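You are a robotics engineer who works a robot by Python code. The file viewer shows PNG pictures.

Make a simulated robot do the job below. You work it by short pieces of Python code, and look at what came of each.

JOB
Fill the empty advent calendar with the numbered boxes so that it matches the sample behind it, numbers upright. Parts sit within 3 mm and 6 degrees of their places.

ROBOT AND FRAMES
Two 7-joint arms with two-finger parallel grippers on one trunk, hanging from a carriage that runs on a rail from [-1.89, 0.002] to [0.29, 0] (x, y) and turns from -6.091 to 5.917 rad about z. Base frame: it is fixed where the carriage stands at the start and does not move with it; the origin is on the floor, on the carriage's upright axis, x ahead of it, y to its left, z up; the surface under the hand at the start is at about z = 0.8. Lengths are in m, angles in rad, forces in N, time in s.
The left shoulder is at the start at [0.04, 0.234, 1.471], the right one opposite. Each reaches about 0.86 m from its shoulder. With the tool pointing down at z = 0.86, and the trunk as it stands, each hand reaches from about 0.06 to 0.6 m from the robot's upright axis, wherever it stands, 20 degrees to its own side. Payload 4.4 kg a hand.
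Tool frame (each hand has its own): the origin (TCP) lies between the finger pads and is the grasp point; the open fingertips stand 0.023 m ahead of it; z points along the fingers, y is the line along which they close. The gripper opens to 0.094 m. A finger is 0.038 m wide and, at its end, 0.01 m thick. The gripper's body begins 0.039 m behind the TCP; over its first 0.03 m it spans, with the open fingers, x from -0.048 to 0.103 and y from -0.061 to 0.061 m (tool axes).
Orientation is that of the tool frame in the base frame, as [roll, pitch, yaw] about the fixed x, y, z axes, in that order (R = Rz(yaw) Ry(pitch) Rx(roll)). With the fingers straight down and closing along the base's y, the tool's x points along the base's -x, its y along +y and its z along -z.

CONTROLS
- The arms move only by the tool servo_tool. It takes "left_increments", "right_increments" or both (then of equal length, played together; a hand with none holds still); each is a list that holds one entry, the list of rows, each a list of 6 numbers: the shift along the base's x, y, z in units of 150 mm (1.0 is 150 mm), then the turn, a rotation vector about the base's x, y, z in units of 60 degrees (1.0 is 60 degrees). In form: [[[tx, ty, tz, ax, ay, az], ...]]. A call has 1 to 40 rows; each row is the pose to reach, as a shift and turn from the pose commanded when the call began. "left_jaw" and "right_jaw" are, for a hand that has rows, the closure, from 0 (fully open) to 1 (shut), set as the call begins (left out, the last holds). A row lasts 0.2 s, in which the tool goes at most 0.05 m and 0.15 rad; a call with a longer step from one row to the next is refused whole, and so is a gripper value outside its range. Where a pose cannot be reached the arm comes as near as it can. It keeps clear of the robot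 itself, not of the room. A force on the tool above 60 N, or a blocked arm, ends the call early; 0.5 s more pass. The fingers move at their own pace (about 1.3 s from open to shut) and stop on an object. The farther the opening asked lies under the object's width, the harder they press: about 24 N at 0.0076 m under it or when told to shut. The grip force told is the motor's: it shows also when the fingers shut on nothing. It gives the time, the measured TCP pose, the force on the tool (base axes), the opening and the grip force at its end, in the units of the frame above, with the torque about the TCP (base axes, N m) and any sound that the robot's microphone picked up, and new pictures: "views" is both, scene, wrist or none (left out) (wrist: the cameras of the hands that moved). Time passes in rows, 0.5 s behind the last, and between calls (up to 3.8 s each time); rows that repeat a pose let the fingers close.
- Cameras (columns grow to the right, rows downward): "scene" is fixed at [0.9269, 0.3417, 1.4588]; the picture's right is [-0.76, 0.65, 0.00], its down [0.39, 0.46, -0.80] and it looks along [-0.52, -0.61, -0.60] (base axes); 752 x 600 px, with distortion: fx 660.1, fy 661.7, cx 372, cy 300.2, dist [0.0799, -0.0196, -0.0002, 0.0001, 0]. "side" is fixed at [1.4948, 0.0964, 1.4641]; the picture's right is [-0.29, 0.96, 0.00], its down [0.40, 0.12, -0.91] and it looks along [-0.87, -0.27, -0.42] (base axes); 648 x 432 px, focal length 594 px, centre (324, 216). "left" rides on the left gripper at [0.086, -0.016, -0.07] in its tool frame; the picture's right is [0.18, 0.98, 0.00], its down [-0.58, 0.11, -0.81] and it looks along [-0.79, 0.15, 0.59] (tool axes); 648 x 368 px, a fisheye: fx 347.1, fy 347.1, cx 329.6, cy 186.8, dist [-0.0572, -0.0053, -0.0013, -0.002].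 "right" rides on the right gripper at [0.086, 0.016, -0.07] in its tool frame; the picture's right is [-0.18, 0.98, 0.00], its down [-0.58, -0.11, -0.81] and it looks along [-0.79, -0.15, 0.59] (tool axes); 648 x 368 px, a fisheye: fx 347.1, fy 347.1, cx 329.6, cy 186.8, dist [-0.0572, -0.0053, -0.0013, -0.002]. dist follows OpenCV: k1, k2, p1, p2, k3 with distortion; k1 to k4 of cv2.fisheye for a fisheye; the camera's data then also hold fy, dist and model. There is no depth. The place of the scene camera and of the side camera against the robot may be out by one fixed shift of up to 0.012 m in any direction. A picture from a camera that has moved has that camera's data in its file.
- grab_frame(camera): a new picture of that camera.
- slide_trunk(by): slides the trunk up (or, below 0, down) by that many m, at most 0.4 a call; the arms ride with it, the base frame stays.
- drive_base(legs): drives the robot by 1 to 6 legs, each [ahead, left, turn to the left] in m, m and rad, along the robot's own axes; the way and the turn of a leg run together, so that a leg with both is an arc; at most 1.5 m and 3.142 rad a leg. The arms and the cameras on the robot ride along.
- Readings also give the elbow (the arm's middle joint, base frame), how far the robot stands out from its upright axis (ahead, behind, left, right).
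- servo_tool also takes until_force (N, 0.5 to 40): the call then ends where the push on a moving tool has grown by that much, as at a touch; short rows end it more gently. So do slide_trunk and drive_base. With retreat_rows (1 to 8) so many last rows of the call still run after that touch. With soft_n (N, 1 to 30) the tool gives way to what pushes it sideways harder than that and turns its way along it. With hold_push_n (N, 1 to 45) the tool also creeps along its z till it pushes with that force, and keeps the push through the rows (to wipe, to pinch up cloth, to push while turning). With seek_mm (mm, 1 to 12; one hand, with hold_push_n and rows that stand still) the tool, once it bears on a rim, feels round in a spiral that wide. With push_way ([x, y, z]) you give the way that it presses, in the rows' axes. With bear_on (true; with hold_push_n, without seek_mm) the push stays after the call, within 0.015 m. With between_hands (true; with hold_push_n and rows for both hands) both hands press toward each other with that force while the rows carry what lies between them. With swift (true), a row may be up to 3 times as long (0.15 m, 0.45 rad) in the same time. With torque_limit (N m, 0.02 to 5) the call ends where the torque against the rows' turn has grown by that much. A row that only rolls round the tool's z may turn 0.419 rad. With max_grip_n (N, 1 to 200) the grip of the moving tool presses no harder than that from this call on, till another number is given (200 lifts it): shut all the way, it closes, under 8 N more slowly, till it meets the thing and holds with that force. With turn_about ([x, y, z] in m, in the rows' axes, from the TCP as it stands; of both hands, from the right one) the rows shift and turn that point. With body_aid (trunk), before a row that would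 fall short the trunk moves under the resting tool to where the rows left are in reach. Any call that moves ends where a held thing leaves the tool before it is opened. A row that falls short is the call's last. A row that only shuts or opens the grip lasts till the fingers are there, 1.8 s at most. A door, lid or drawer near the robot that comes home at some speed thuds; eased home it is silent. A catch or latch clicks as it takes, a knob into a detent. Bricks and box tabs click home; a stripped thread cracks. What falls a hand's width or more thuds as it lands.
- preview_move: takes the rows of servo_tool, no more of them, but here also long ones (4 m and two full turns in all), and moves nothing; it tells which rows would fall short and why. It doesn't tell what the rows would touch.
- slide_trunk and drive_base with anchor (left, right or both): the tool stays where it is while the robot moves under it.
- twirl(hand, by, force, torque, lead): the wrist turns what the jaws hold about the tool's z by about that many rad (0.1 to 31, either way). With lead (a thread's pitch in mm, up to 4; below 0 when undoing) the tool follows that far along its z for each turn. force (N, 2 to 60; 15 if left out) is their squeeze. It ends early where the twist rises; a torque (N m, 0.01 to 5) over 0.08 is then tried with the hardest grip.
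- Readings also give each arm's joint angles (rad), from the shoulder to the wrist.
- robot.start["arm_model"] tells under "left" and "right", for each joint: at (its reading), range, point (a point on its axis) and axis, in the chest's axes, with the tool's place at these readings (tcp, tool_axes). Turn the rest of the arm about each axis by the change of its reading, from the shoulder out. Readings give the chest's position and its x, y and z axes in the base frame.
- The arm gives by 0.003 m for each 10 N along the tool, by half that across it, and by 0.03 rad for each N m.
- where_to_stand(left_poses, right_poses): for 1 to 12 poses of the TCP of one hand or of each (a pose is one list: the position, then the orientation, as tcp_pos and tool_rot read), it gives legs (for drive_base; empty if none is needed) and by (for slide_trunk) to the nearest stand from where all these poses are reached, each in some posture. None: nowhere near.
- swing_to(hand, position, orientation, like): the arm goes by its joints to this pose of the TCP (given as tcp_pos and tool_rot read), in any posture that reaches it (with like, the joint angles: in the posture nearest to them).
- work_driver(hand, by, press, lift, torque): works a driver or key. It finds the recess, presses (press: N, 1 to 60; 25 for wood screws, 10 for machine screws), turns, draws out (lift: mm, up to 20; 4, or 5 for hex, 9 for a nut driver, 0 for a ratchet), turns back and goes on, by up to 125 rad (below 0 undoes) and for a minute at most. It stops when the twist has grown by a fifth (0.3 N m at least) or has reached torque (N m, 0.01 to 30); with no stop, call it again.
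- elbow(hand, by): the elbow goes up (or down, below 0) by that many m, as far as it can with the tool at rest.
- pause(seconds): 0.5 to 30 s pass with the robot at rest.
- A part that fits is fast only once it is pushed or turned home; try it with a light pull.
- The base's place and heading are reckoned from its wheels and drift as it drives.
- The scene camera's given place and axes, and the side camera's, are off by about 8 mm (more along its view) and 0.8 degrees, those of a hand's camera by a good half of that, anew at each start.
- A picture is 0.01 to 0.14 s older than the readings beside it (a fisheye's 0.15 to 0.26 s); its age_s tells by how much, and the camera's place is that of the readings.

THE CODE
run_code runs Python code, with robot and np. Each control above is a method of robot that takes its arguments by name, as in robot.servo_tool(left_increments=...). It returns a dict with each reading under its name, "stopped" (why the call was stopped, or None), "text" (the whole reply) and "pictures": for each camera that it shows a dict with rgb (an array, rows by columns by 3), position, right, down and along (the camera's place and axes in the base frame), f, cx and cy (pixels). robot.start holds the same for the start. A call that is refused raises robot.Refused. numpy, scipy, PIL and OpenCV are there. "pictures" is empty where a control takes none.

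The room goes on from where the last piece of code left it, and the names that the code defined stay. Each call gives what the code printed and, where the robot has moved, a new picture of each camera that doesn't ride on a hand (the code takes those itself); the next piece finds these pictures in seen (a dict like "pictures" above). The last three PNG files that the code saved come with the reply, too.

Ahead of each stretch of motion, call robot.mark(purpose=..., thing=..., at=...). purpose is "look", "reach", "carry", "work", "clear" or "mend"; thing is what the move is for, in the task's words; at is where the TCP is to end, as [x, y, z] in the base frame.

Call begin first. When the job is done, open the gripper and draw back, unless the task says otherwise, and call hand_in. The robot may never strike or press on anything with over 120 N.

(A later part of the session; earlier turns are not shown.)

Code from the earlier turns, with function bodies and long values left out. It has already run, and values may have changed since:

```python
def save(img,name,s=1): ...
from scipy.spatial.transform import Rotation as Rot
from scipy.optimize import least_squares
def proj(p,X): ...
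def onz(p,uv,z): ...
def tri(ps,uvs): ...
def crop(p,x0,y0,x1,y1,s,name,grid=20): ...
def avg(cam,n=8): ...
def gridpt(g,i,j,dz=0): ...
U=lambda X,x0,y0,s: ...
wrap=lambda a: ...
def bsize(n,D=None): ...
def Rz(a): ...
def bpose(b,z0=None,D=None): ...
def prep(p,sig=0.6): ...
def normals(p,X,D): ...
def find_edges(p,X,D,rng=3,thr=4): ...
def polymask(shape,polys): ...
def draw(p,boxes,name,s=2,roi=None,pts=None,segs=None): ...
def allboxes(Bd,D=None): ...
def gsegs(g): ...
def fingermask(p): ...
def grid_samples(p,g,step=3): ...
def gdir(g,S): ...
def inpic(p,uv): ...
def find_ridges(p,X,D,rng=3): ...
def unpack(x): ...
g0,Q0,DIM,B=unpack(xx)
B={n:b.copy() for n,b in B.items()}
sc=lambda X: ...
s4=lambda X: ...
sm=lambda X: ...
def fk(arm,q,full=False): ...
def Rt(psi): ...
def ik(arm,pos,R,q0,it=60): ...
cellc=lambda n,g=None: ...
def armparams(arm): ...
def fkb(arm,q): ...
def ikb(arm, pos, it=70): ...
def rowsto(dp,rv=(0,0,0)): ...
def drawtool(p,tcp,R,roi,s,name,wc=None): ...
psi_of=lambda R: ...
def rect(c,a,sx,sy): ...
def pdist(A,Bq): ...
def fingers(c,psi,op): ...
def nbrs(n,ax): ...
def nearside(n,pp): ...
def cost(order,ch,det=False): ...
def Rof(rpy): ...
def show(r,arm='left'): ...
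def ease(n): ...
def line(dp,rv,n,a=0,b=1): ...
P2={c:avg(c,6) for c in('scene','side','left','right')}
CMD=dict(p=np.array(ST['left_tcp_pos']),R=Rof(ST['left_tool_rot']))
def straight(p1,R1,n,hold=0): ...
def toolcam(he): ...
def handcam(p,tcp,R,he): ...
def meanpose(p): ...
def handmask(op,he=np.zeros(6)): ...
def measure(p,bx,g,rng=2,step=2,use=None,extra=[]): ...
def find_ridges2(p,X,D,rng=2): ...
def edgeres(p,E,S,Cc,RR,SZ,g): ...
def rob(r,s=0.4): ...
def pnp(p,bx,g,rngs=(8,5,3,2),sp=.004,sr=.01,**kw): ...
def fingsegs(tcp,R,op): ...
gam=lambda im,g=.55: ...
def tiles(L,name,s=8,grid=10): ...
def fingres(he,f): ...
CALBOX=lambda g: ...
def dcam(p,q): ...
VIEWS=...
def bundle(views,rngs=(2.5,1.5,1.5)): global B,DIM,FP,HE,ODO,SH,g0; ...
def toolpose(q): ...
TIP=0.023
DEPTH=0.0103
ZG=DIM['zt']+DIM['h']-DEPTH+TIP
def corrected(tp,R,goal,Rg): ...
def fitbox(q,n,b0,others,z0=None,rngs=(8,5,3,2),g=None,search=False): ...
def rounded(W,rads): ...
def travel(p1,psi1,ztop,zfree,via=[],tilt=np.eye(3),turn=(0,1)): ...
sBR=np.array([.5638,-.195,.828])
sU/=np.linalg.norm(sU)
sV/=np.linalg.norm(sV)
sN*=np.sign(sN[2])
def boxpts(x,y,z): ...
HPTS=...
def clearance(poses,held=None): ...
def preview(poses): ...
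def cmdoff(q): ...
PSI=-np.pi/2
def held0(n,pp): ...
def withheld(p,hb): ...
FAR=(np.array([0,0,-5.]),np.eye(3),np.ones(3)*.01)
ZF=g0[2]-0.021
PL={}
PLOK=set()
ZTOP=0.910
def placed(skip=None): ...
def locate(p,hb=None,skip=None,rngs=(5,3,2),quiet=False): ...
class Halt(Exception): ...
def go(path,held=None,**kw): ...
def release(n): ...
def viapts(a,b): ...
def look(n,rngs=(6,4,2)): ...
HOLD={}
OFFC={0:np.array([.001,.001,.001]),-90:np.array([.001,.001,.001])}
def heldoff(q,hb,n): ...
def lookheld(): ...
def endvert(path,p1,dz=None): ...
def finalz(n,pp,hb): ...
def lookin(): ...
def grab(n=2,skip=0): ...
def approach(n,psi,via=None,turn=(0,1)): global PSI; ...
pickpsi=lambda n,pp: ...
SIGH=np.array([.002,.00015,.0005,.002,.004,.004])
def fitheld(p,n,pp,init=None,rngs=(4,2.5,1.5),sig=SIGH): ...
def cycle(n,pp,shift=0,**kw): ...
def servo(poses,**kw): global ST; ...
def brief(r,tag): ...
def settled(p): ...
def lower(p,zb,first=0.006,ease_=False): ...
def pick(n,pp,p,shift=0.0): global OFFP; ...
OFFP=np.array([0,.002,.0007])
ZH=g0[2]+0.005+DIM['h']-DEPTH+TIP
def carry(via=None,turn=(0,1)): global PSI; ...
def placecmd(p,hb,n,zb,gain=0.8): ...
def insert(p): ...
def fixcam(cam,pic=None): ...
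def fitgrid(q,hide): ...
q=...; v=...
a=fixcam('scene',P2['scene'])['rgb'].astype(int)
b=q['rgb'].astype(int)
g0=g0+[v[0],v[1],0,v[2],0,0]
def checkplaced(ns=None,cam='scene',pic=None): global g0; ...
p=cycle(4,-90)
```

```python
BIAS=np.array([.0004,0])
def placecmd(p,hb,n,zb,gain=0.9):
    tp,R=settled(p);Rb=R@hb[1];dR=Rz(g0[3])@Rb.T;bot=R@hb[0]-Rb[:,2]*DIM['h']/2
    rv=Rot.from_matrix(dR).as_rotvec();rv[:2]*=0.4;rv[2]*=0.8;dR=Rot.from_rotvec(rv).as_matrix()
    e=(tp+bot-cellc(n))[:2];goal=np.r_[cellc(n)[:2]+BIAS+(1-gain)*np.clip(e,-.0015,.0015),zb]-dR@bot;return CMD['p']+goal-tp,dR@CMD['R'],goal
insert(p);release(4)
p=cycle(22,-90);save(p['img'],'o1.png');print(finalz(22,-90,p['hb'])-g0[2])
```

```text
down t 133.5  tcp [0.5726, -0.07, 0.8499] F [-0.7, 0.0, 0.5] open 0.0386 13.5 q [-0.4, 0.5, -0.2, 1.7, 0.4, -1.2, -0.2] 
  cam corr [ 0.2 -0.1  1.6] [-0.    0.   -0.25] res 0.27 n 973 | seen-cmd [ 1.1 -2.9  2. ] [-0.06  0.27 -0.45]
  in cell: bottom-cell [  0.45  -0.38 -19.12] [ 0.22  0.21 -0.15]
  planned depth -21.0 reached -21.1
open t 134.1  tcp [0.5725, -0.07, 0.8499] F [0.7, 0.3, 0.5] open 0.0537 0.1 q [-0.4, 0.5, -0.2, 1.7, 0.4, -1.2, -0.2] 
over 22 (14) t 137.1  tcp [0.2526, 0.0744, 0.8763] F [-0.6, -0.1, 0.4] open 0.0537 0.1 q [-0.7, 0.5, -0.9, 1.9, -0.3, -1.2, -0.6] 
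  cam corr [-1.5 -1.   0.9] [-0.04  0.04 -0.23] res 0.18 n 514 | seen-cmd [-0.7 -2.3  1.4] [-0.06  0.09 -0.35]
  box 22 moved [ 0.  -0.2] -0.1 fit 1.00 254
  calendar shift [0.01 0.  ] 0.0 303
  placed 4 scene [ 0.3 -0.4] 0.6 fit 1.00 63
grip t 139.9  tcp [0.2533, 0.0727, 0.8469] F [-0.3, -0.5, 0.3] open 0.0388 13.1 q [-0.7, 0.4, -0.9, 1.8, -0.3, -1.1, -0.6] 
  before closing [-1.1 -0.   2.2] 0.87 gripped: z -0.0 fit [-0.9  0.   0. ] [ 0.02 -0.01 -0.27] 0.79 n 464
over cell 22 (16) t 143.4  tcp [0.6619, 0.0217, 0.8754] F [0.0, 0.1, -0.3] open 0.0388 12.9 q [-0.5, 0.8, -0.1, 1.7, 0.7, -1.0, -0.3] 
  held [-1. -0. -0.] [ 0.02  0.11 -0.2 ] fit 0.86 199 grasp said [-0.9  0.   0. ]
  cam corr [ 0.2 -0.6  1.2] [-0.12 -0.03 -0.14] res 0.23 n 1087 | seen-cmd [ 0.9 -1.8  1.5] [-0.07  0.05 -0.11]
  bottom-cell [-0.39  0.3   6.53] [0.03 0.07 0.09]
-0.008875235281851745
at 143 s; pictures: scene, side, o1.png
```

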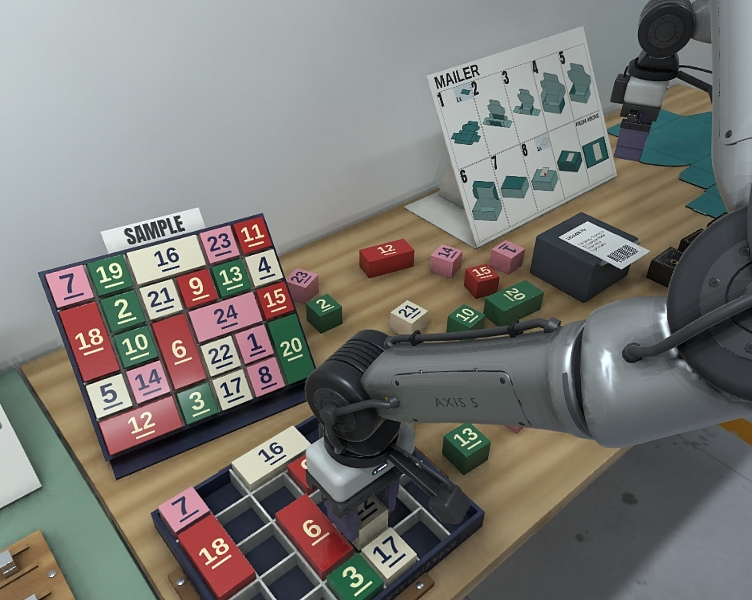

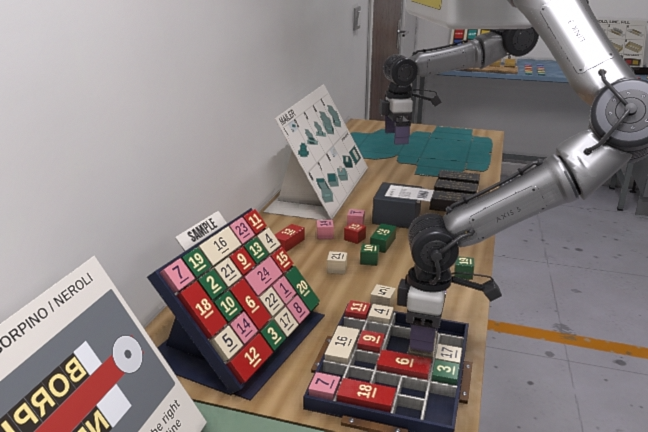

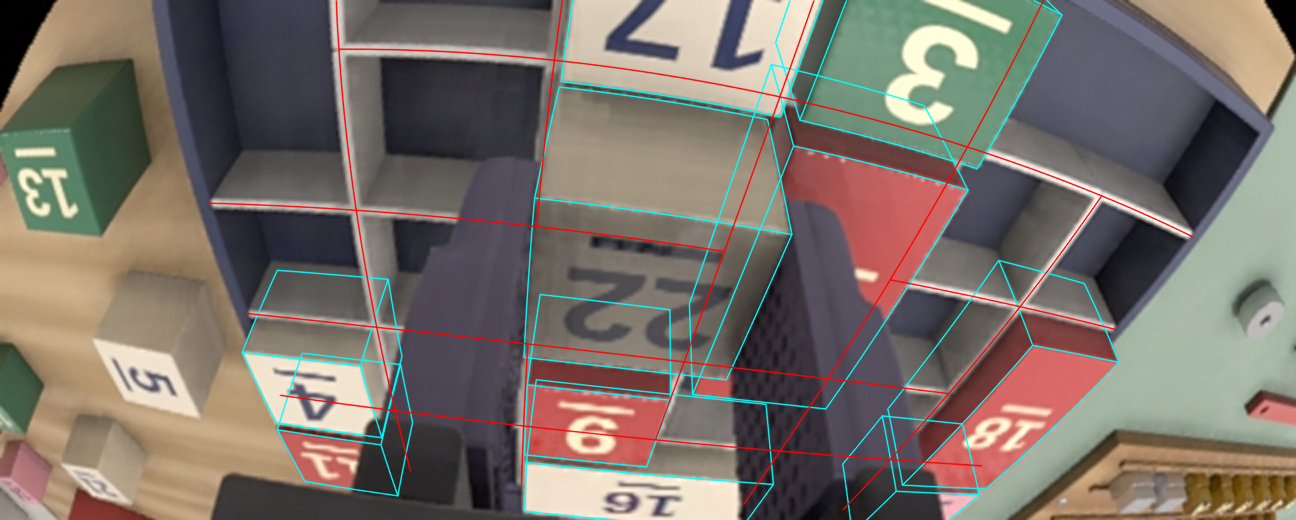

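```python
def fit6(qs,n,b0,z0,rngs=(4,2.5,1.5),sig=np.array([.002,.002,.01,.05,.05,.05])):
    """full pose of a placed box from one or more calibrated pictures"""
    sz=bsize(n);c0,Rb=bpose(b0,z0);x=np.zeros(6);pose=lambda x:(c0+x[:3],Rot.from_rotvec(x[3:]).as_matrix()@Rb)
    hide=placed(n)+[(gridpt(g0,3,2.5,-.011),Rz(g0[3]),np.array([.28,.235,.025]))]
    for rng in rngs:
        Es=[measure(q,[(*pose(x),sz)],g0,rng,step=2,extra=hide)[0] for q in qs]
        rr=lambda x:np.concatenate([edgeres(q,E,np.zeros((0,6)),pose(x)[0][None],pose(x)[1][None],sz[None],g0) for q,E in zip(qs,Es)])
        x=least_squares(lambda x:np.r_[rob(rr(x),max(.4,rng/4))/2,x/sig],x,x_scale=[.001]*3+[.01]*3).x
    r=rr(x);c,R=pose(x)
    return c-np.r_[cellc(n)[:2],ZF+DIM['h']/2],np.degrees(Rot.from_matrix(R@Rz(g0[3]).T).as_rotvec()),float(np.mean(np.abs(r)<.7)) if len(r) else 0,len(r),(c,R,sz)
def seatcheck(n):
    p=grab();q=locate(p,skip=n,rngs=(3,2),quiet=True);e,a,fr,k,bx=fit6([q],n,PL[n],ZF,sig=np.array([.0008,.0008,.01,.01,.01,.02]))
    print('  seated?',n,(e*1e3).round(1),a.round(1),'fit %.2f %d'%(fr,k));p['img']=draw(dict(q,rgb=gam(p['rgb'],.7)),[bx],None,2,(0,0,648,260))
    if abs(e[2])>.002 or fr<.45:save(p['img'],'bad.png');raise Halt('not seated')
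    return p
insert(p);release(22);ps=seatcheck(22);save(ps['img'],'o1.png')
```

```text
down t 144.6  tcp [0.6612, 0.0205, 0.8628] F [0.6, -0.6, -0.3] open 0.0388 12.4 q [-0.5, 0.8, -0.2, 1.6, 0.7, -1.0, -0.3] 
  cam corr [ 0.9 -0.5 -0.9] [-0.17 -0.04 -0.17] res 0.24 n 1095 | seen-cmd [ 1.  -2.  -0.2] [-0.02  0.06 -0.06]
  in cell: bottom-cell [ 0.41 -0.05 -8.93] [0.07 0.05 0.06]
  planned depth -8.9 reached -8.9
open t 145.3  tcp [0.6612, 0.0205, 0.8627] F [-0.2, -0.1, 1.3] open 0.0536 0.1 q [-0.5, 0.8, -0.2, 1.6, 0.7, -1.0, -0.3] 
  seated? 22 [-0.2  0.6  0.9] [-0.4 -0.   0.1] fit 0.88 181
at 145 s; pictures: scene, side, o1.png
```

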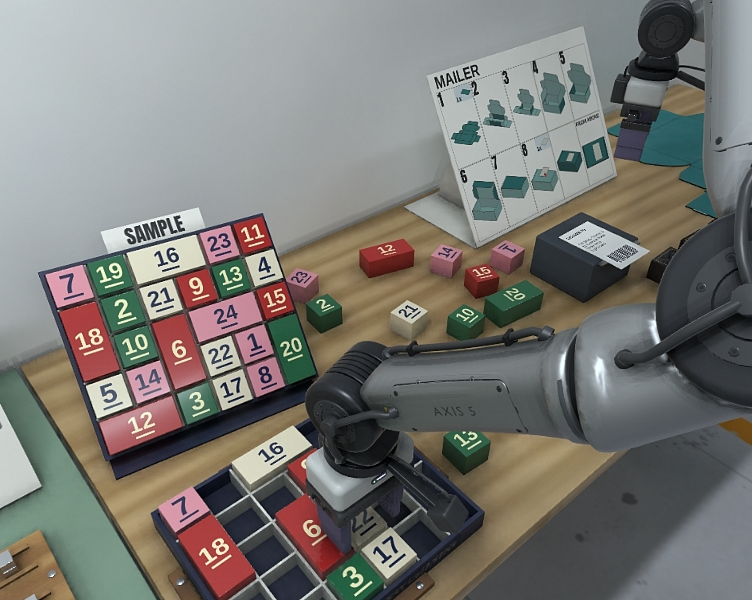

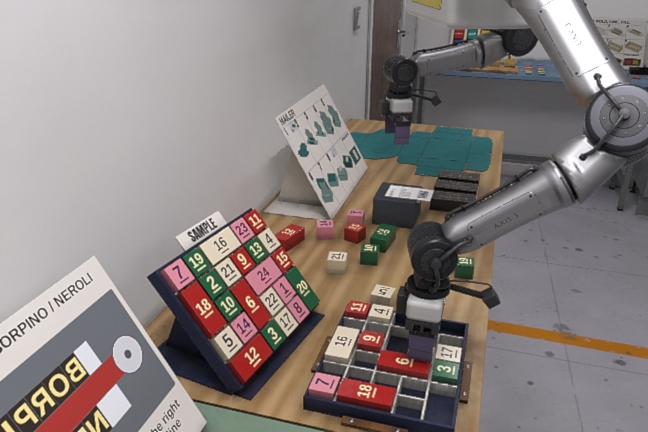

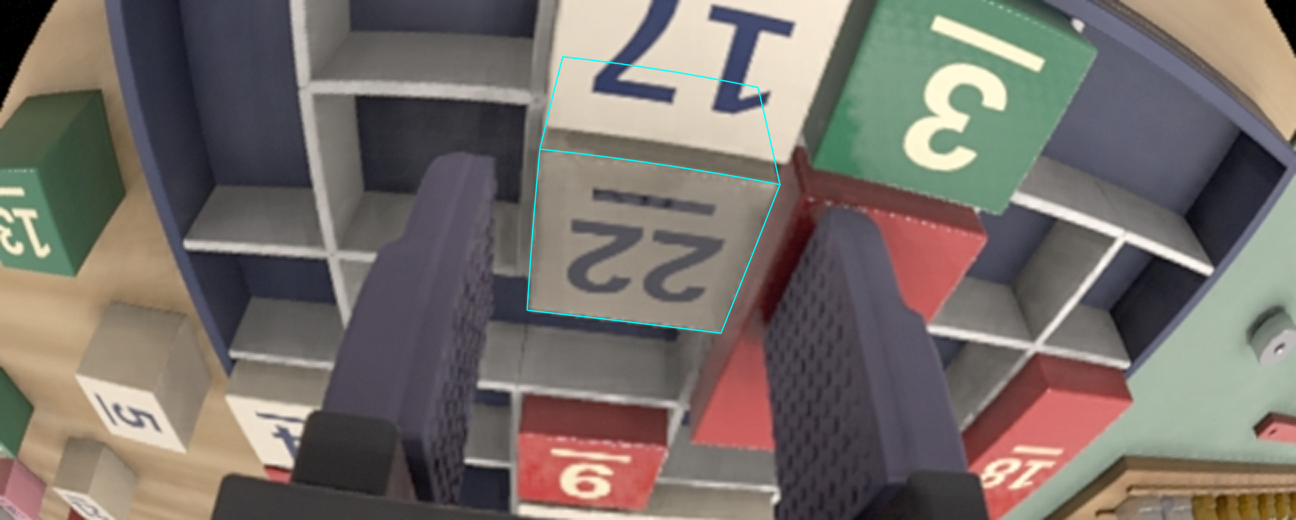

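```python
p=cycle(15,-90);insert(p);release(15)
p=cycle(20,-90);insert(p);release(20);ps=seatcheck(20)
crop(P2['scene'],480,200,660,310,8,'c1.png',10)
crop(P2['side'],335,170,445,235,10,'c2.png',10)
```

```text
over 15 (16) t 148.9  tcp [0.2255, -0.2052, 0.8767] F [-0.5, 0.3, 0.1] open 0.0536 0.0 q [-0.2, 0.0, -0.8, 1.6, -0.1, -1.5, 0.1] 
  cam corr [-0.5 -0.7  0. ] [ 0.05 -0.03 -0.25] res 0.20 n 505 | seen-cmd [-0.5 -1.8 -0.2] [-0.02 -0.07 -0.01]
  box 15 moved [ 0.1 -0.1] -0.1 fit 0.83 254
  calendar shift [0.01 0.02] -0.0 274
  placed 22 scene [ 0.1 -0.2] 0.4 fit 1.00 73
grip t 151.7  tcp [0.2246, -0.2069, 0.8457] F [-0.7, 0.2, 0.4] open 0.0388 13.4 q [-0.1, 0.0, -0.8, 1.5, -0.1, -1.4, 0.1] 
  before closing [ 0.6 -0.6  2. ] 0.71 gripped: z -0.6 fit [ 1.   0.  -0.6] [-0.01  0.08 -0.22] 0.66 n 538
over cell 15 (15) t 155.1  tcp [0.5733, -0.0261, 0.8774] F [0.1, -0.4, -0.5] open 0.0388 13.0 q [-0.5, 0.7, -0.2, 1.8, 0.5, -1.2, -0.1] 
  held [ 1.2 -0.  -0.4] [ 0.    0.03 -0.26] fit 0.84 204 grasp said [ 1.   0.  -0.6]
  cam corr [ 1.2 -0.1 -1.3] [ 0.01  0.05 -0.72] res 0.25 n 1243 | seen-cmd [ 1.2 -2.  -0. ] [-0.13  0.19 -0.44]
  bottom-cell [-0.09  0.21  4.89] [-0.1   0.19 -0.18]
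down t 156.6  tcp [0.5724, -0.0262, 0.8508] F [-0.2, -0.2, 0.1] open 0.0388 14.1 q [-0.5, 0.6, -0.2, 1.7, 0.5, -1.1, -0.1] 
  cam corr [1.7 0.2 1.1] [ 0.03  0.08 -0.28] res 0.29 n 1194 | seen-cmd [ 1.7 -1.9  2.2] [-0.16  0.3  -0.07]
  in cell: bottom-cell [  0.81   0.03 -18.98] [-0.09  0.22  0.33]
  planned depth -21.0 reached -20.7
open t 157.4  tcp [0.5723, -0.0263, 0.8508] F [0.5, 0.0, 0.1] open 0.0538 0.1 q [-0.5, 0.6, -0.2, 1.7, 0.5, -1.1, -0.1] 
over 20 (17) t 161.0  tcp [0.2309, -0.135, 0.8769] F [0.4, -0.6, 0.2] open 0.0538 0.1 q [-0.1, 0.3, -1.2, 1.8, 0.1, -1.5, -0.9] 
  cam corr [-0.9 -0.6  2.6] [ 0.14 -0.42 -0.35] res 0.18 n 357 | seen-cmd [-0.1 -2.   2.5] [ 0.42 -0.31  0.04]
  box 20 moved [ 0.2 -0.1] -0.4 fit 0.83 215
  calendar shift [0.01 0.  ] 0.0 263
  placed 15 scene [ 0.1 -0.3] 0.6 fit 0.97 65
grip t 163.8  tcp [0.2306, -0.1348, 0.8462] F [0.1, 0.4, 0.0] open 0.0387 13.3 q [-0.0, 0.3, -1.2, 1.6, 0.1, -1.4, -0.9] 
  before closing [ 0.  -0.7  2.5] 0.78 gripped: z -0.1 fit [-0.4  0.1 -0. ] [ 0.02  0.16 -0.29] 0.68 n 378
over cell 20 (18) t 167.8  tcp [0.5716, 0.0419, 0.8759] F [0.1, -0.3, -0.9] open 0.0386 13.1 q [-0.7, 0.8, -0.2, 1.8, 0.5, -1.0, -0.0] 
  held [-0.6 -0.1  0.3] [ 0.03  0.28 -0.04] fit 0.75 229 grasp said [-0.4  0.1 -0. ]
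  cam corr [0.6 0.1 0.6] [-0.12  0.04 -0.19] res 0.23 n 1177 | seen-cmd [ 1.5 -1.9  0.6] [-0.13  0.25 -0.17]
  bottom-cell [-0.07 -0.01  5.17] [ 0.15  0.28 -0.13]
down t 169.3  tcp [0.5714, 0.0429, 0.851] F [0.1, -0.2, -0.2] open 0.0386 13.2 q [-0.6, 0.7, -0.3, 1.8, 0.5, -1.0, -0.1] 
  cam corr [ 1.3 -0.3  1.6] [0.15 0.43 0.02] res 0.49 n 624 | seen-cmd [ 1.2 -1.2  1.4] [ 0.15  0.84 -0.05]
  in cell: bottom-cell [ -0.31   0.84 -19.31] [0.38 0.76 0.1 ]
  planned depth -21.0 reached -20.8
open t 170.0  tcp [0.5722, 0.0429, 0.8514] F [-0.4, -0.6, -0.8] open 0.0539 0.1 q [-0.6, 0.7, -0.3, 1.8, 0.5, -0.9, -0.0] 
  seated? 20 [ 0.3 -0.2 -0.3] [-0.5  0.2 -0.7] fit 0.73 295
at 170 s; pictures: scene, side, c1.png, c2.png
```

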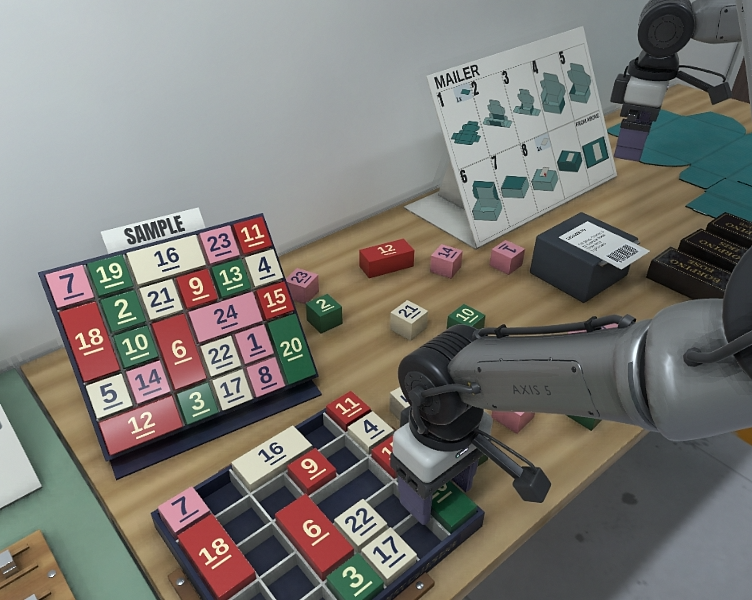

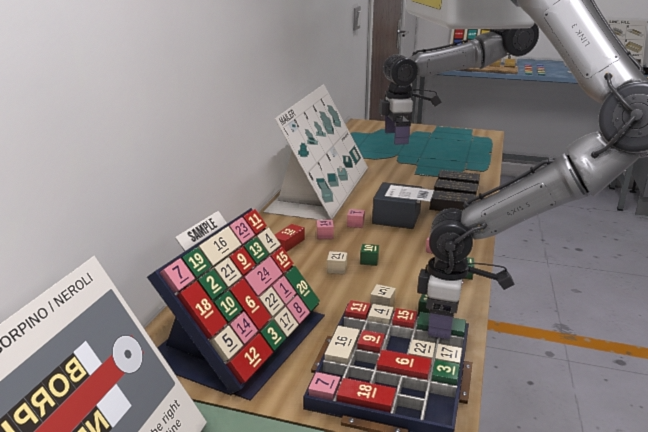

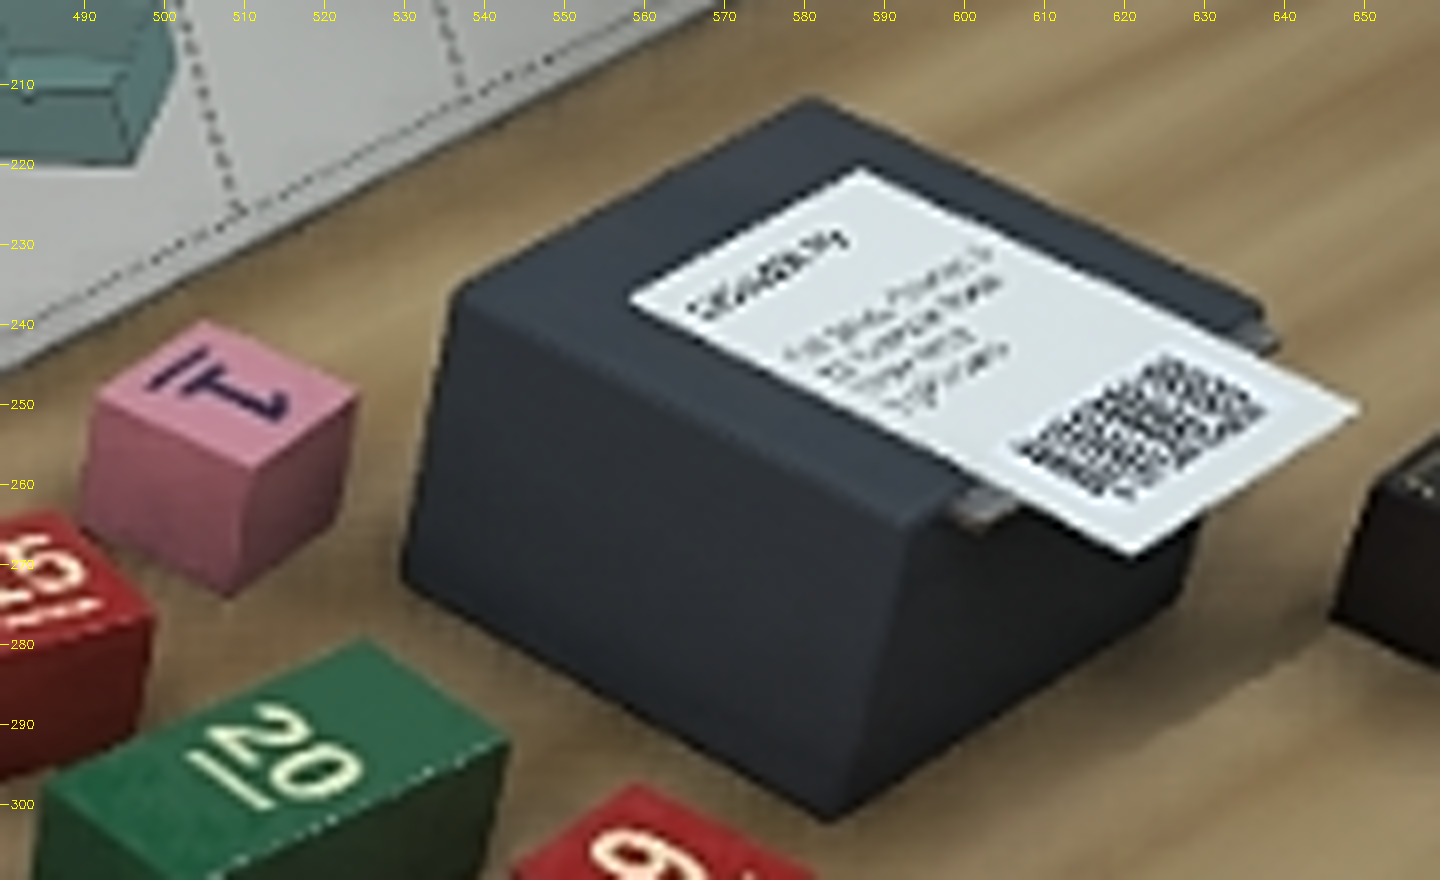

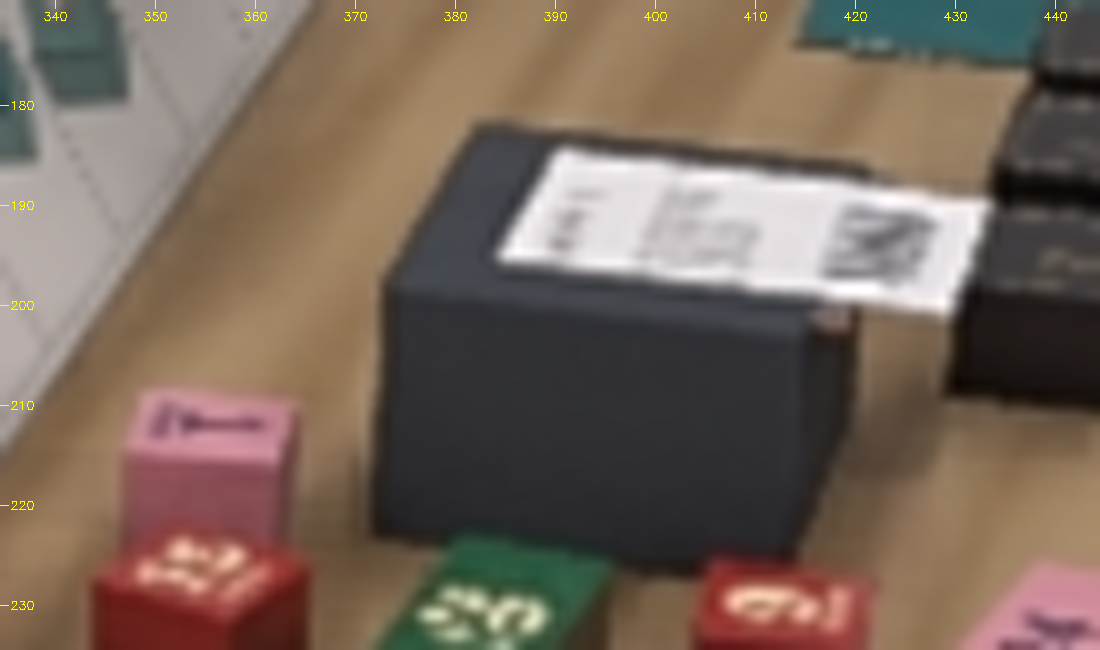

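```python
c1=lambda X:U(X,480,200,8);c2=lambda X:U(X,335,170,10);SS=[VIEWS[0]['q'],VIEWS[1]['q']]
print(onz(SS[0],[c1((399,579)),c1((828,826)),c1((1180,600))],DIM['zt']).round(4))
print(tri(SS,[c1((399,579)),c2((370,535))]),tri(SS,[c1((628,298)),c2((497,260))]),tri(SS,[c1((452,300)),c2((386,282))]))
pc=onz(SS[0],[c1((399,579)),c1((828,826)),c1((1180,600))],DIM['zt'])[:,:2];PR=np.vstack([pc,pc[0]+pc[2]-pc[1]])
print(B[1],np.degrees(B[1][2]))
for pp in(0,90):
  for op in(.05,.054):
    psi=B[1][2]+np.radians(pp)
    for th in(.010,.015):
        F=[rect(B[1][:2]+Rz(psi)[:2,1]*s*(op/2+th/2),psi,.038,th) for s in(-1,1)];print(pp,op,th,[round(pdist(f,PR),4) for f in F])
```

```text
[[ 0.1245 -0.1856  0.8006]
 [ 0.1264 -0.0776  0.8006]
 [ 0.0069 -0.0771  0.8006]]
(array([ 0.12516944, -0.18523461,  0.80131722]), [array([-0. , -0.1]), array([0. , 0.1])]) (array([ 0.10258432, -0.15974987,  0.87344404]), [array([0. , 0.1]), array([-0. , -0.1])]) (array([ 0.12954347, -0.18260539,  0.87421551]), [array([-0.1, -0.6]), array([0.2, 0.3])])
[ 0.13945077 -0.2254674  -3.0454521 ] -174.49155184274147
0 0.05 0.01 [np.float64(0.0061), np.float64(0.0661)]
0 0.05 0.015 [np.float64(0.0011), np.float64(0.0661)]
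0 0.054 0.01 [np.float64(0.0041), np.float64(0.0681)]
0 0.054 0.015 [-0.001, np.float64(0.0681)]
90 0.05 0.01 [np.float64(0.0234), np.float64(0.0423)]
90 0.05 0.015 [np.float64(0.0234), np.float64(0.0423)]
90 0.054 0.01 [np.float64(0.0236), np.float64(0.044)]
90 0.054 0.015 [np.float64(0.0236), np.float64(0.044)]
at 170 s; pictures: none, as the robot has not moved
```

```python
def clearance(poses,held=None):
    out=[1,1,1];sd=lambda D:np.where(D.max(1)>0,np.linalg.norm(np.maximum(D,0),axis=1),D.max(1)).min()
    for p,R in poses:
        P=HPTS if held is None else np.vstack([HPTS,boxpts((-held/2,held/2),(-.02,.02),(.013,.046))]);X=p+P@R.T;d=X-sBR
        out[0]=min(out[0],sd(np.c_[-(d@sU)-.007,d@sN,X[:,2]-1.005,d@sU-.27,-(d@sV)-.008]))
        out[1]=min(out[1],sd(np.c_[X[:,0]-.127,-.186-X[:,1],X[:,1]+.04,X[:,2]-.8745]))
        out[2]=min(out[2],sd(np.c_[X[:,0]-.152,((X[:,1]+.286)*.245+(X[:,2]-.81)*.141)/.2827]))
    return np.round(out,3)
OFFC[90]=(OFFC[0]+OFFC[-90])/2;print(OFFC,OFFP)
# reach check of the whole trip before starting
g1=np.r_[B[1][:2],ZG];ps=pickpsi(1,90)
test=[(np.r_[CMD['p'][:2],.9],CMD['R']),(g1+[0,0,.05],Rt(ps)),(g1,Rt(ps)),(g1+[0,0,.065],Rt(ps)),(np.r_[(g1[:2]+cellc(1)[:2])/2,.91],Rt((ps+np.pi/2)/2)),(np.r_[cellc(1)[:2],.91],Rt(np.pi/2)),(np.r_[cellc(1)[:2],.86],Rt(np.pi/2))]
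pv=preview(test);print(pv,clearance(test))
if pv=='every row is in reach':
    p=approach(1,ps,via=[np.array([0.25,-0.2])]);checkplaced();draw(p['cam'],allboxes(B),'o1.png',2)
```

```text
{0: array([-0.0015,  0.0024,  0.0003]), -90: array([-0.00128538,  0.00193705,  0.00013598]), 90: array([-0.00139269,  0.00216852,  0.00021799])} [0.00028381 0.00203177 0.00001853]
every row is in reach [0.145 0.015 0.038]
over 1 (16) t 173.7  tcp [0.14, -0.2248, 0.8773] F [0.6, -0.6, 0.0] open 0.0539 0.0 q [-0.1, -0.1, -0.9, 1.4, -0.2, -1.5, 0.6] 
  cam corr [ 0.6 -1.1 -2.1] [-0.12 -0.05 -0.34] res 0.17 n 257 | seen-cmd [ 0.5 -2.5 -1.3] [-0.14  0.01 -0.35]
  box 1 moved [0.7 0.7] -0.3 fit 0.75 199
  calendar shift [0.07 0.  ] -0.02 254
  placed 20 scene [0.5 0.4] -0.1 fit 0.99 110
at 174 s; pictures: scene, side, o1.png
```

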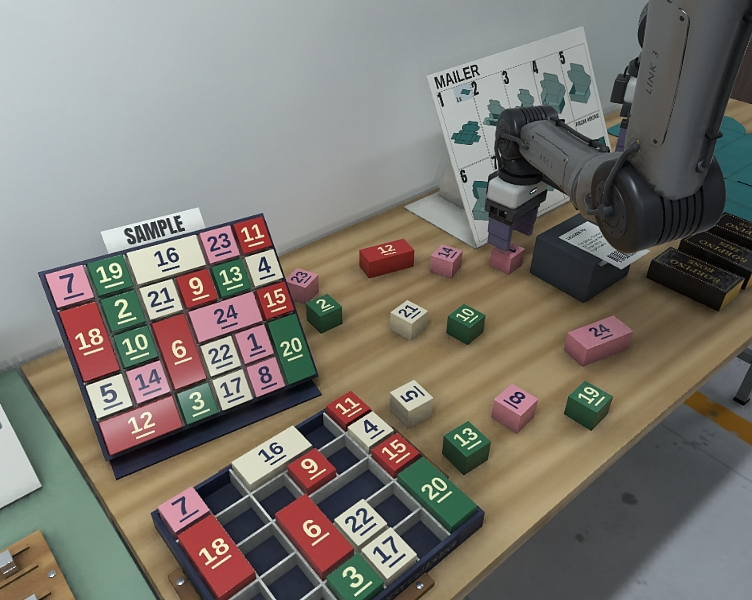

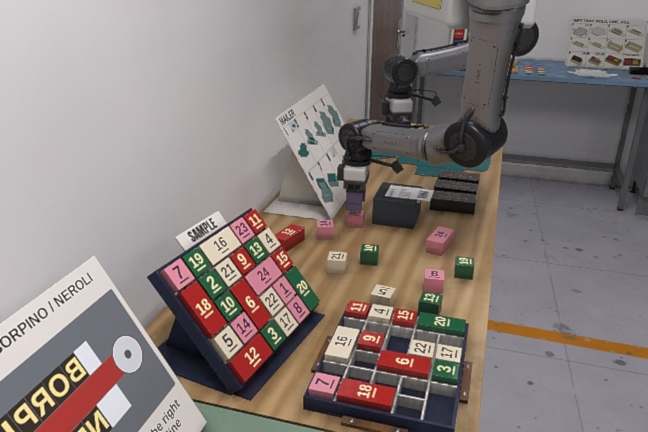

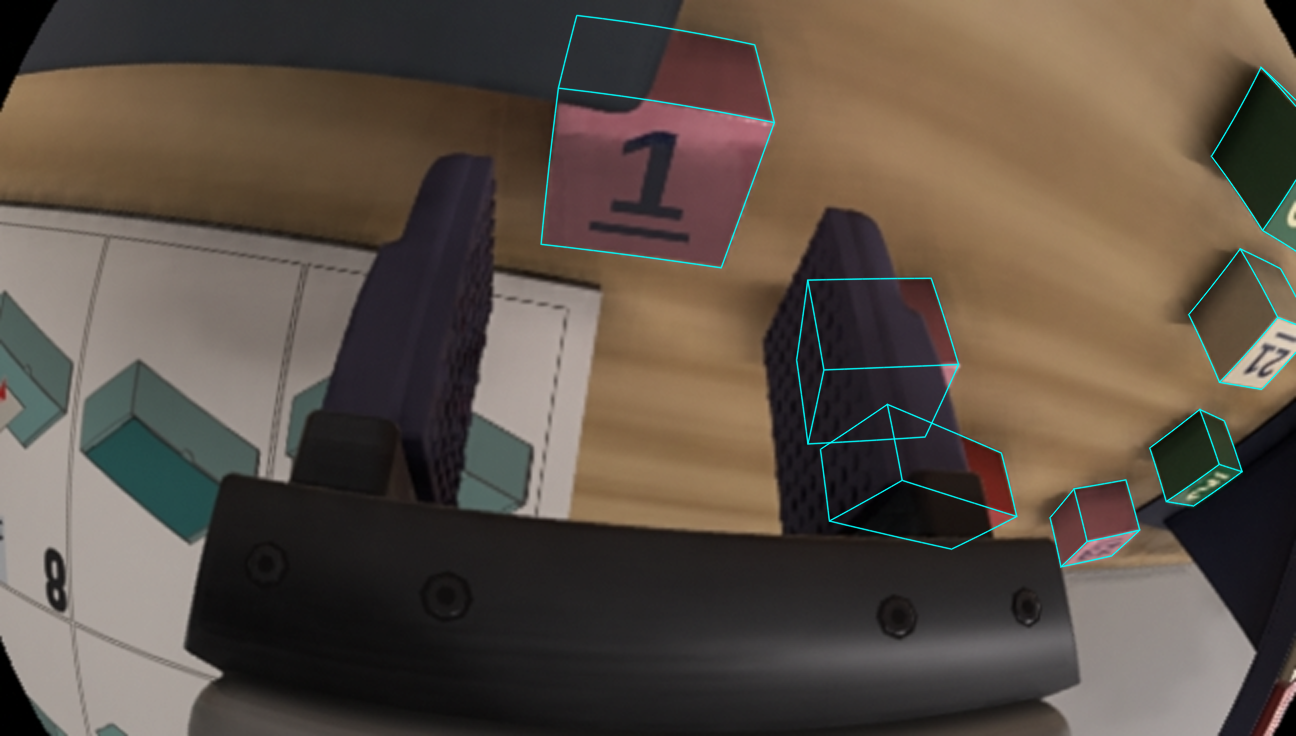

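```python
PRINTER=(np.array([.0665,-.1315,.8375]),np.eye(3),np.array([.121,.109,.074]))
_measure=measure
def measure(p,bx,g,rng=2,step=2,use=None,extra=[]):return _measure(p,bx,g,rng,step,use,list(extra)+[PRINTER])
pick(1,90,p)
HOLD['x'][2]=np.clip(HOLD['x'][2],-.001,.0005)
p=carry();save(p['img'],'o1.png')
```

```text
grip t 176.6  tcp [0.1399, -0.2229, 0.8462] F [-0.7, -0.3, -0.3] open 0.0391 13.5 q [-0.1, -0.2, -0.9, 1.3, -0.2, -1.4, 0.6] 
  before closing [-0.1 -0.4  0.5] 0.85 gripped: z -0.4 fit [-0.3  0.1 -0.3] [ 0.01  0.11 -0.18] 0.84 n 238
over cell 1 (28) t 182.6  tcp [0.6162, 0.0196, 0.8758] F [0.7, -0.2, -0.6] open 0.0387 14.0 q [-0.3, -0.1, 0.7, 1.8, 0.1, -1.4, 2.0] 
  held [-0.7 -0.  -0.1] [ 0.02  0.18 -0.26] fit 0.61 184 grasp said [-0.3  0.1 -0.3]
  cam corr [-0.4 -0.7  0.6] [-0.02 -0.1  -0.21] res 0.28 n 855 | seen-cmd [ 0.4 -1.6  1.2] [ 0.36 -0.19 -0.15]
  bottom-cell [-0.72  1.2   6.18] [ 0.18 -0.22  0.11]
at 183 s; pictures: scene, side, o1.png
```

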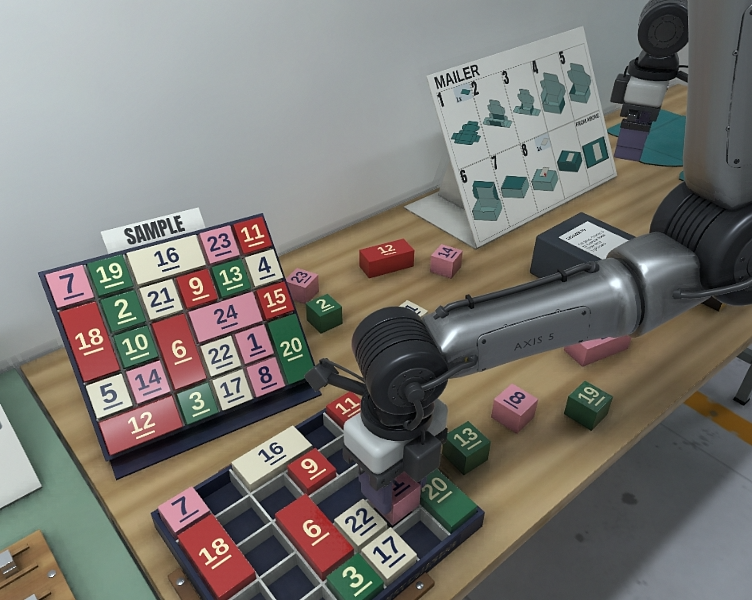

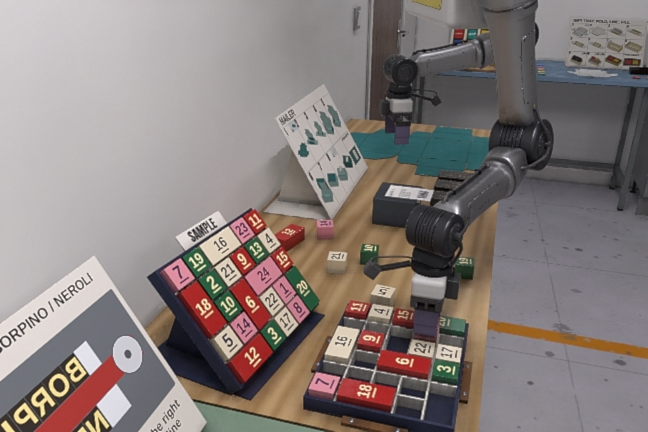

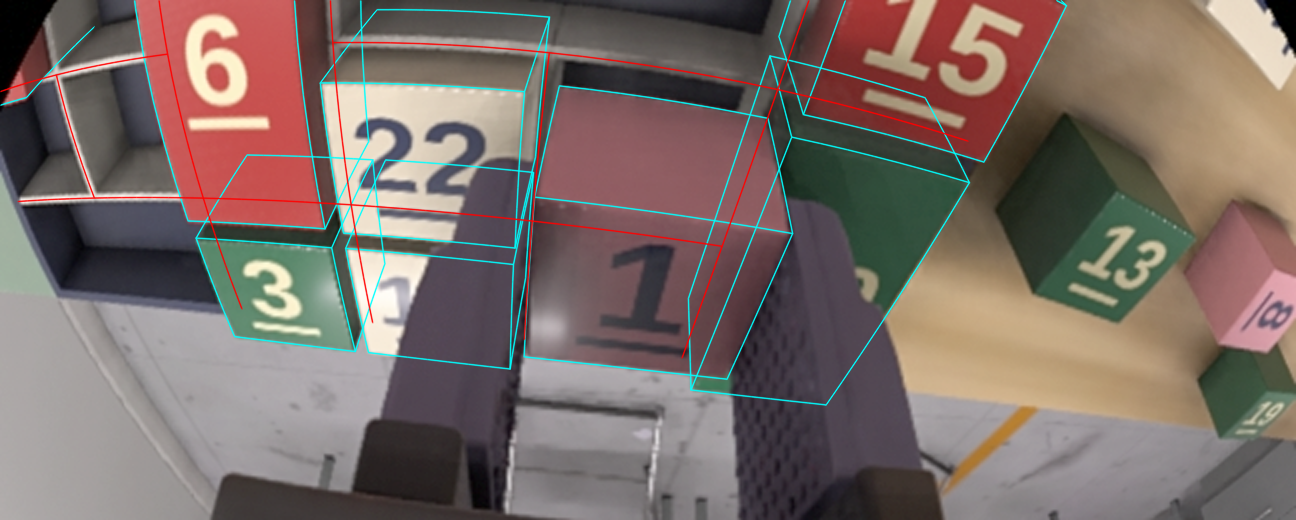

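```python
insert(p);release(1);ps=seatcheck(1)
for n in(2,23):
    for pp in(0,-90):
        g1=np.r_[B[n][:2],ZG];print(n,pp,clearance([(g1+[0,0,h],Rt(pickpsi(n,pp))) for h in(0,.015,.03,.05,.065)]))
p=approach(2,pickpsi(2,0),via=[np.array([0.44,-0.15])],turn=(0,.8));checkplaced();draw(p['cam'],allboxes(B),'o1.png',2)
```

```text
down t 183.8 STOP stopped in row 2 (left hand): the force on the tool changed  tcp [0.6185, 0.0186, 0.8711] F [-0.2, 0.1, 0.2] open 0.0387 13.5 q [-0.3, -0.1, 0.7, 1.7, 0.1, -1.4, 2.0] 
  cam corr [ 0.2 -1.6 -0.7] [ 0.05 -0.14 -0.22] res 0.28 n 856 | seen-cmd [ 1.1 -2.2 -0.2] [ 0.36 -0.32 -0.12]
  in cell: bottom-cell [ 1.17 -0.46 -0.56] [ 0.11 -0.25  0.05]
  planned depth -8.8 reached -0.5
Traceback (most recent call last):
  File "code51", line 2, in <module>
    insert(p);release(1);ps=seatcheck(1)
    ~~~~~~^^^
  File "code42", line 26, in insert
    if zs>zb-g0[2]+.003 or np.abs(e[:2]).max()>.002:save(gam(p2['rgb'],.7),'bad.png',2);raise Halt('not in')
                                                                                        ^^^^^^^^^^^^^^^^^^^^
Halt: not in
at 184 s; pictures: scene, side, bad.png
```

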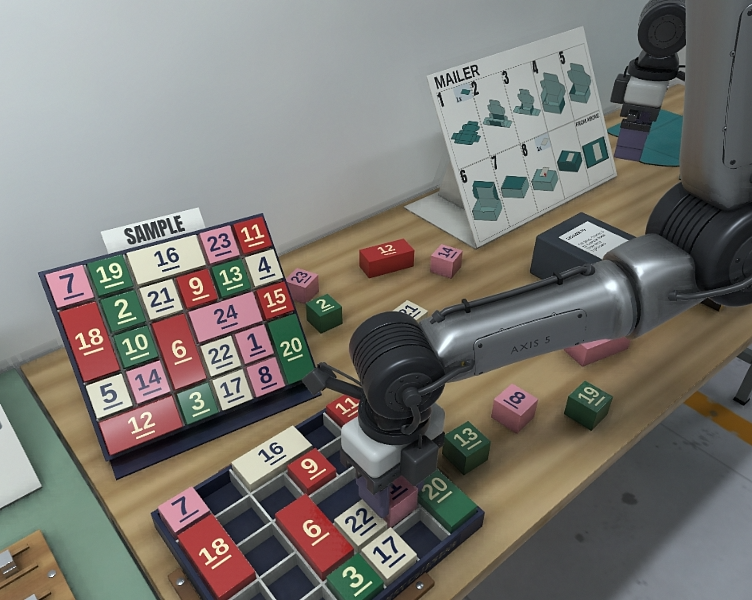

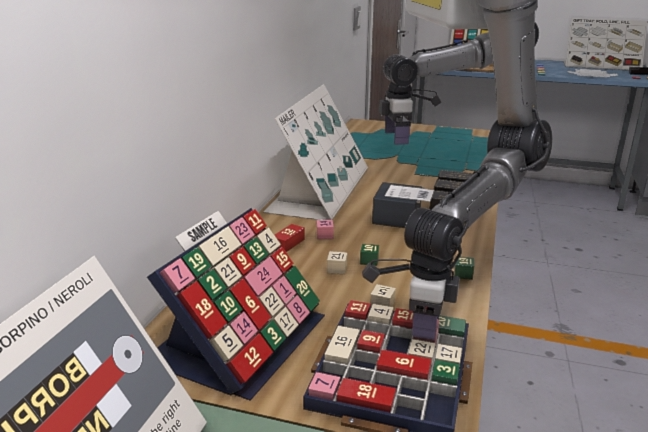

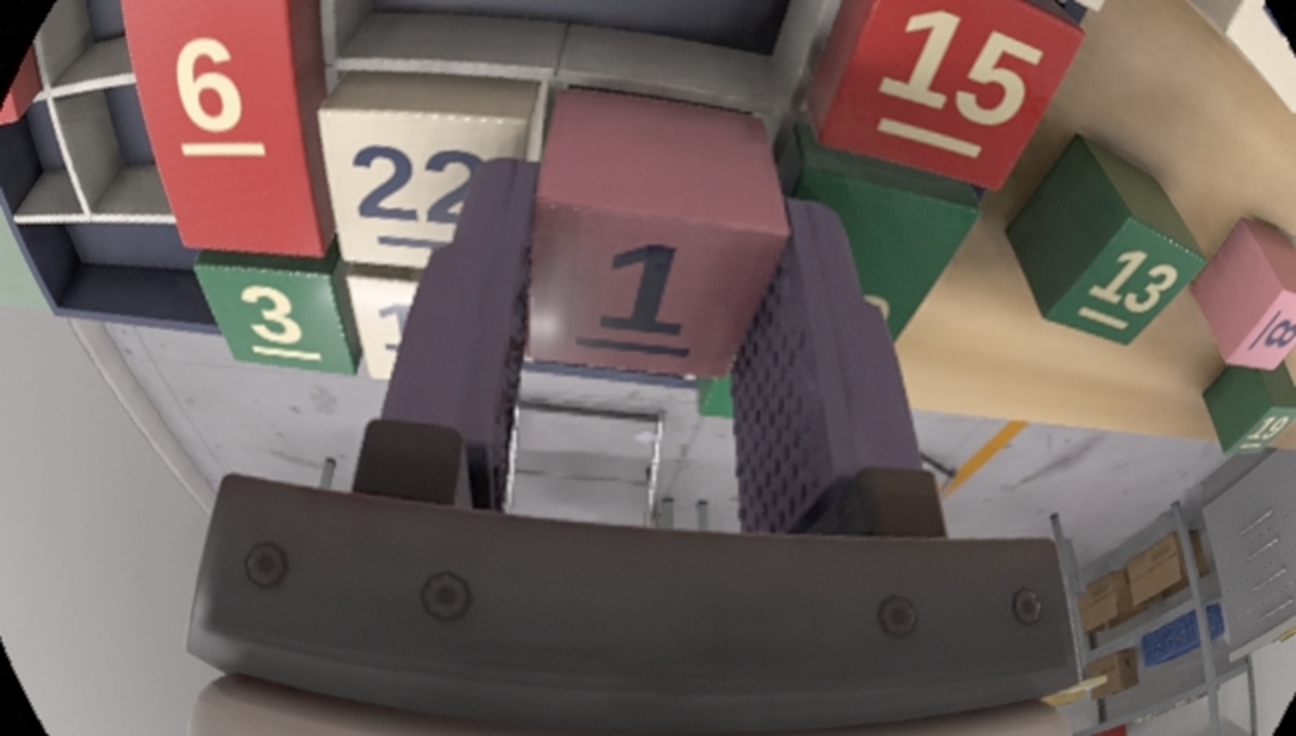

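```python
BIAS=np.array([.0001,0])
def retry():
    n,pp=HOLD['n'],HOLD['pp'];keep=SIGH.copy();SIGH[:]=[.001,.00015,.001,.002,.015,.004]
    try:p=lookheld()
    finally:SIGH[:]=keep
    HOLD['hb']=p['hb'];zb=finalz(n,pp,p['hb']);p1,R1,goal=placecmd(p,p['hb'],n,zb,gain=.85);z0=CMD['p'][2]
    robot.mark(purpose='mend',thing=f'box {n}',at=[float(v) for v in goal])
    r=servo([(np.r_[p1[:2],z0+.0015],R1),(p1,R1)],until_force=5);brief(r,'down');p2,e=lookin()
    zs=e[2]+settled(p2)[0][2]-toolpose(p2['cam'])[0][2];print('  planned depth %.1f reached %.1f'%((zb-g0[2])*1e3,zs*1e3))
    if zs>zb-g0[2]+.003 or np.abs(e[:2]).max()>.002:save(gam(p2['rgb'],.7),'bad.png',2);raise Halt('not in')
retry();release(1);ps=seatcheck(1);save(ps['img'],'o1.png')
for n in(2,23):
    for pp in(0,-90):
        g1=np.r_[B[n][:2],ZG];print(n,pp,clearance([(g1+[0,0,h],Rt(pickpsi(n,pp))) for h in(0,.015,.03,.05,.065)]))
```

```text
held [ 0.7  0.1 -1.5] [ 0.02  1.73 -0.19] fit 0.87 190 grasp said [-0.3  0.1 -0.3]
  cam corr [ 0.2 -1.7 -0.7] [ 0.06 -0.14 -0.22] res 0.28 n 864 | seen-cmd [ 1.1 -2.2 -0.2] [ 0.37 -0.32 -0.12]
  bottom-cell [ 1.05 -2.35  0.84] [-1.43 -0.24 -0.01]
down t 184.9 STOP stopped in row 2 (left hand): the force on the tool changed  tcp [0.6167, 0.0205, 0.8713] F [-0.3, 0.3, 0.0] open 0.0387 13.2 q [-0.3, -0.1, 0.7, 1.7, 0.1, -1.4, 2.0] 
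  cam corr [ 0.  -1.4 -0. ] [ 0.01 -0.08 -0.23] res 0.31 n 864 | seen-cmd [ 0.2 -1.8  0.1] [-0.07 -0.19 -0.11]
  in cell: bottom-cell [-0.81 -0.17  1.33] [-1.3  -0.01  0.01]
  planned depth -7.4 reached 1.1
Traceback (most recent call last):
  File "code52", line 12, in <module>
    retry();release(1);ps=seatcheck(1);save(ps['img'],'o1.png')
    ~~~~~^^
  File "code52", line 11, in retry
    if zs>zb-g0[2]+.003 or np.abs(e[:2]).max()>.002:save(gam(p2['rgb'],.7),'bad.png',2);raise Halt('not in')
                                                                                        ^^^^^^^^^^^^^^^^^^^^
Halt: not in
at 185 s; pictures: scene, side, bad.png
```

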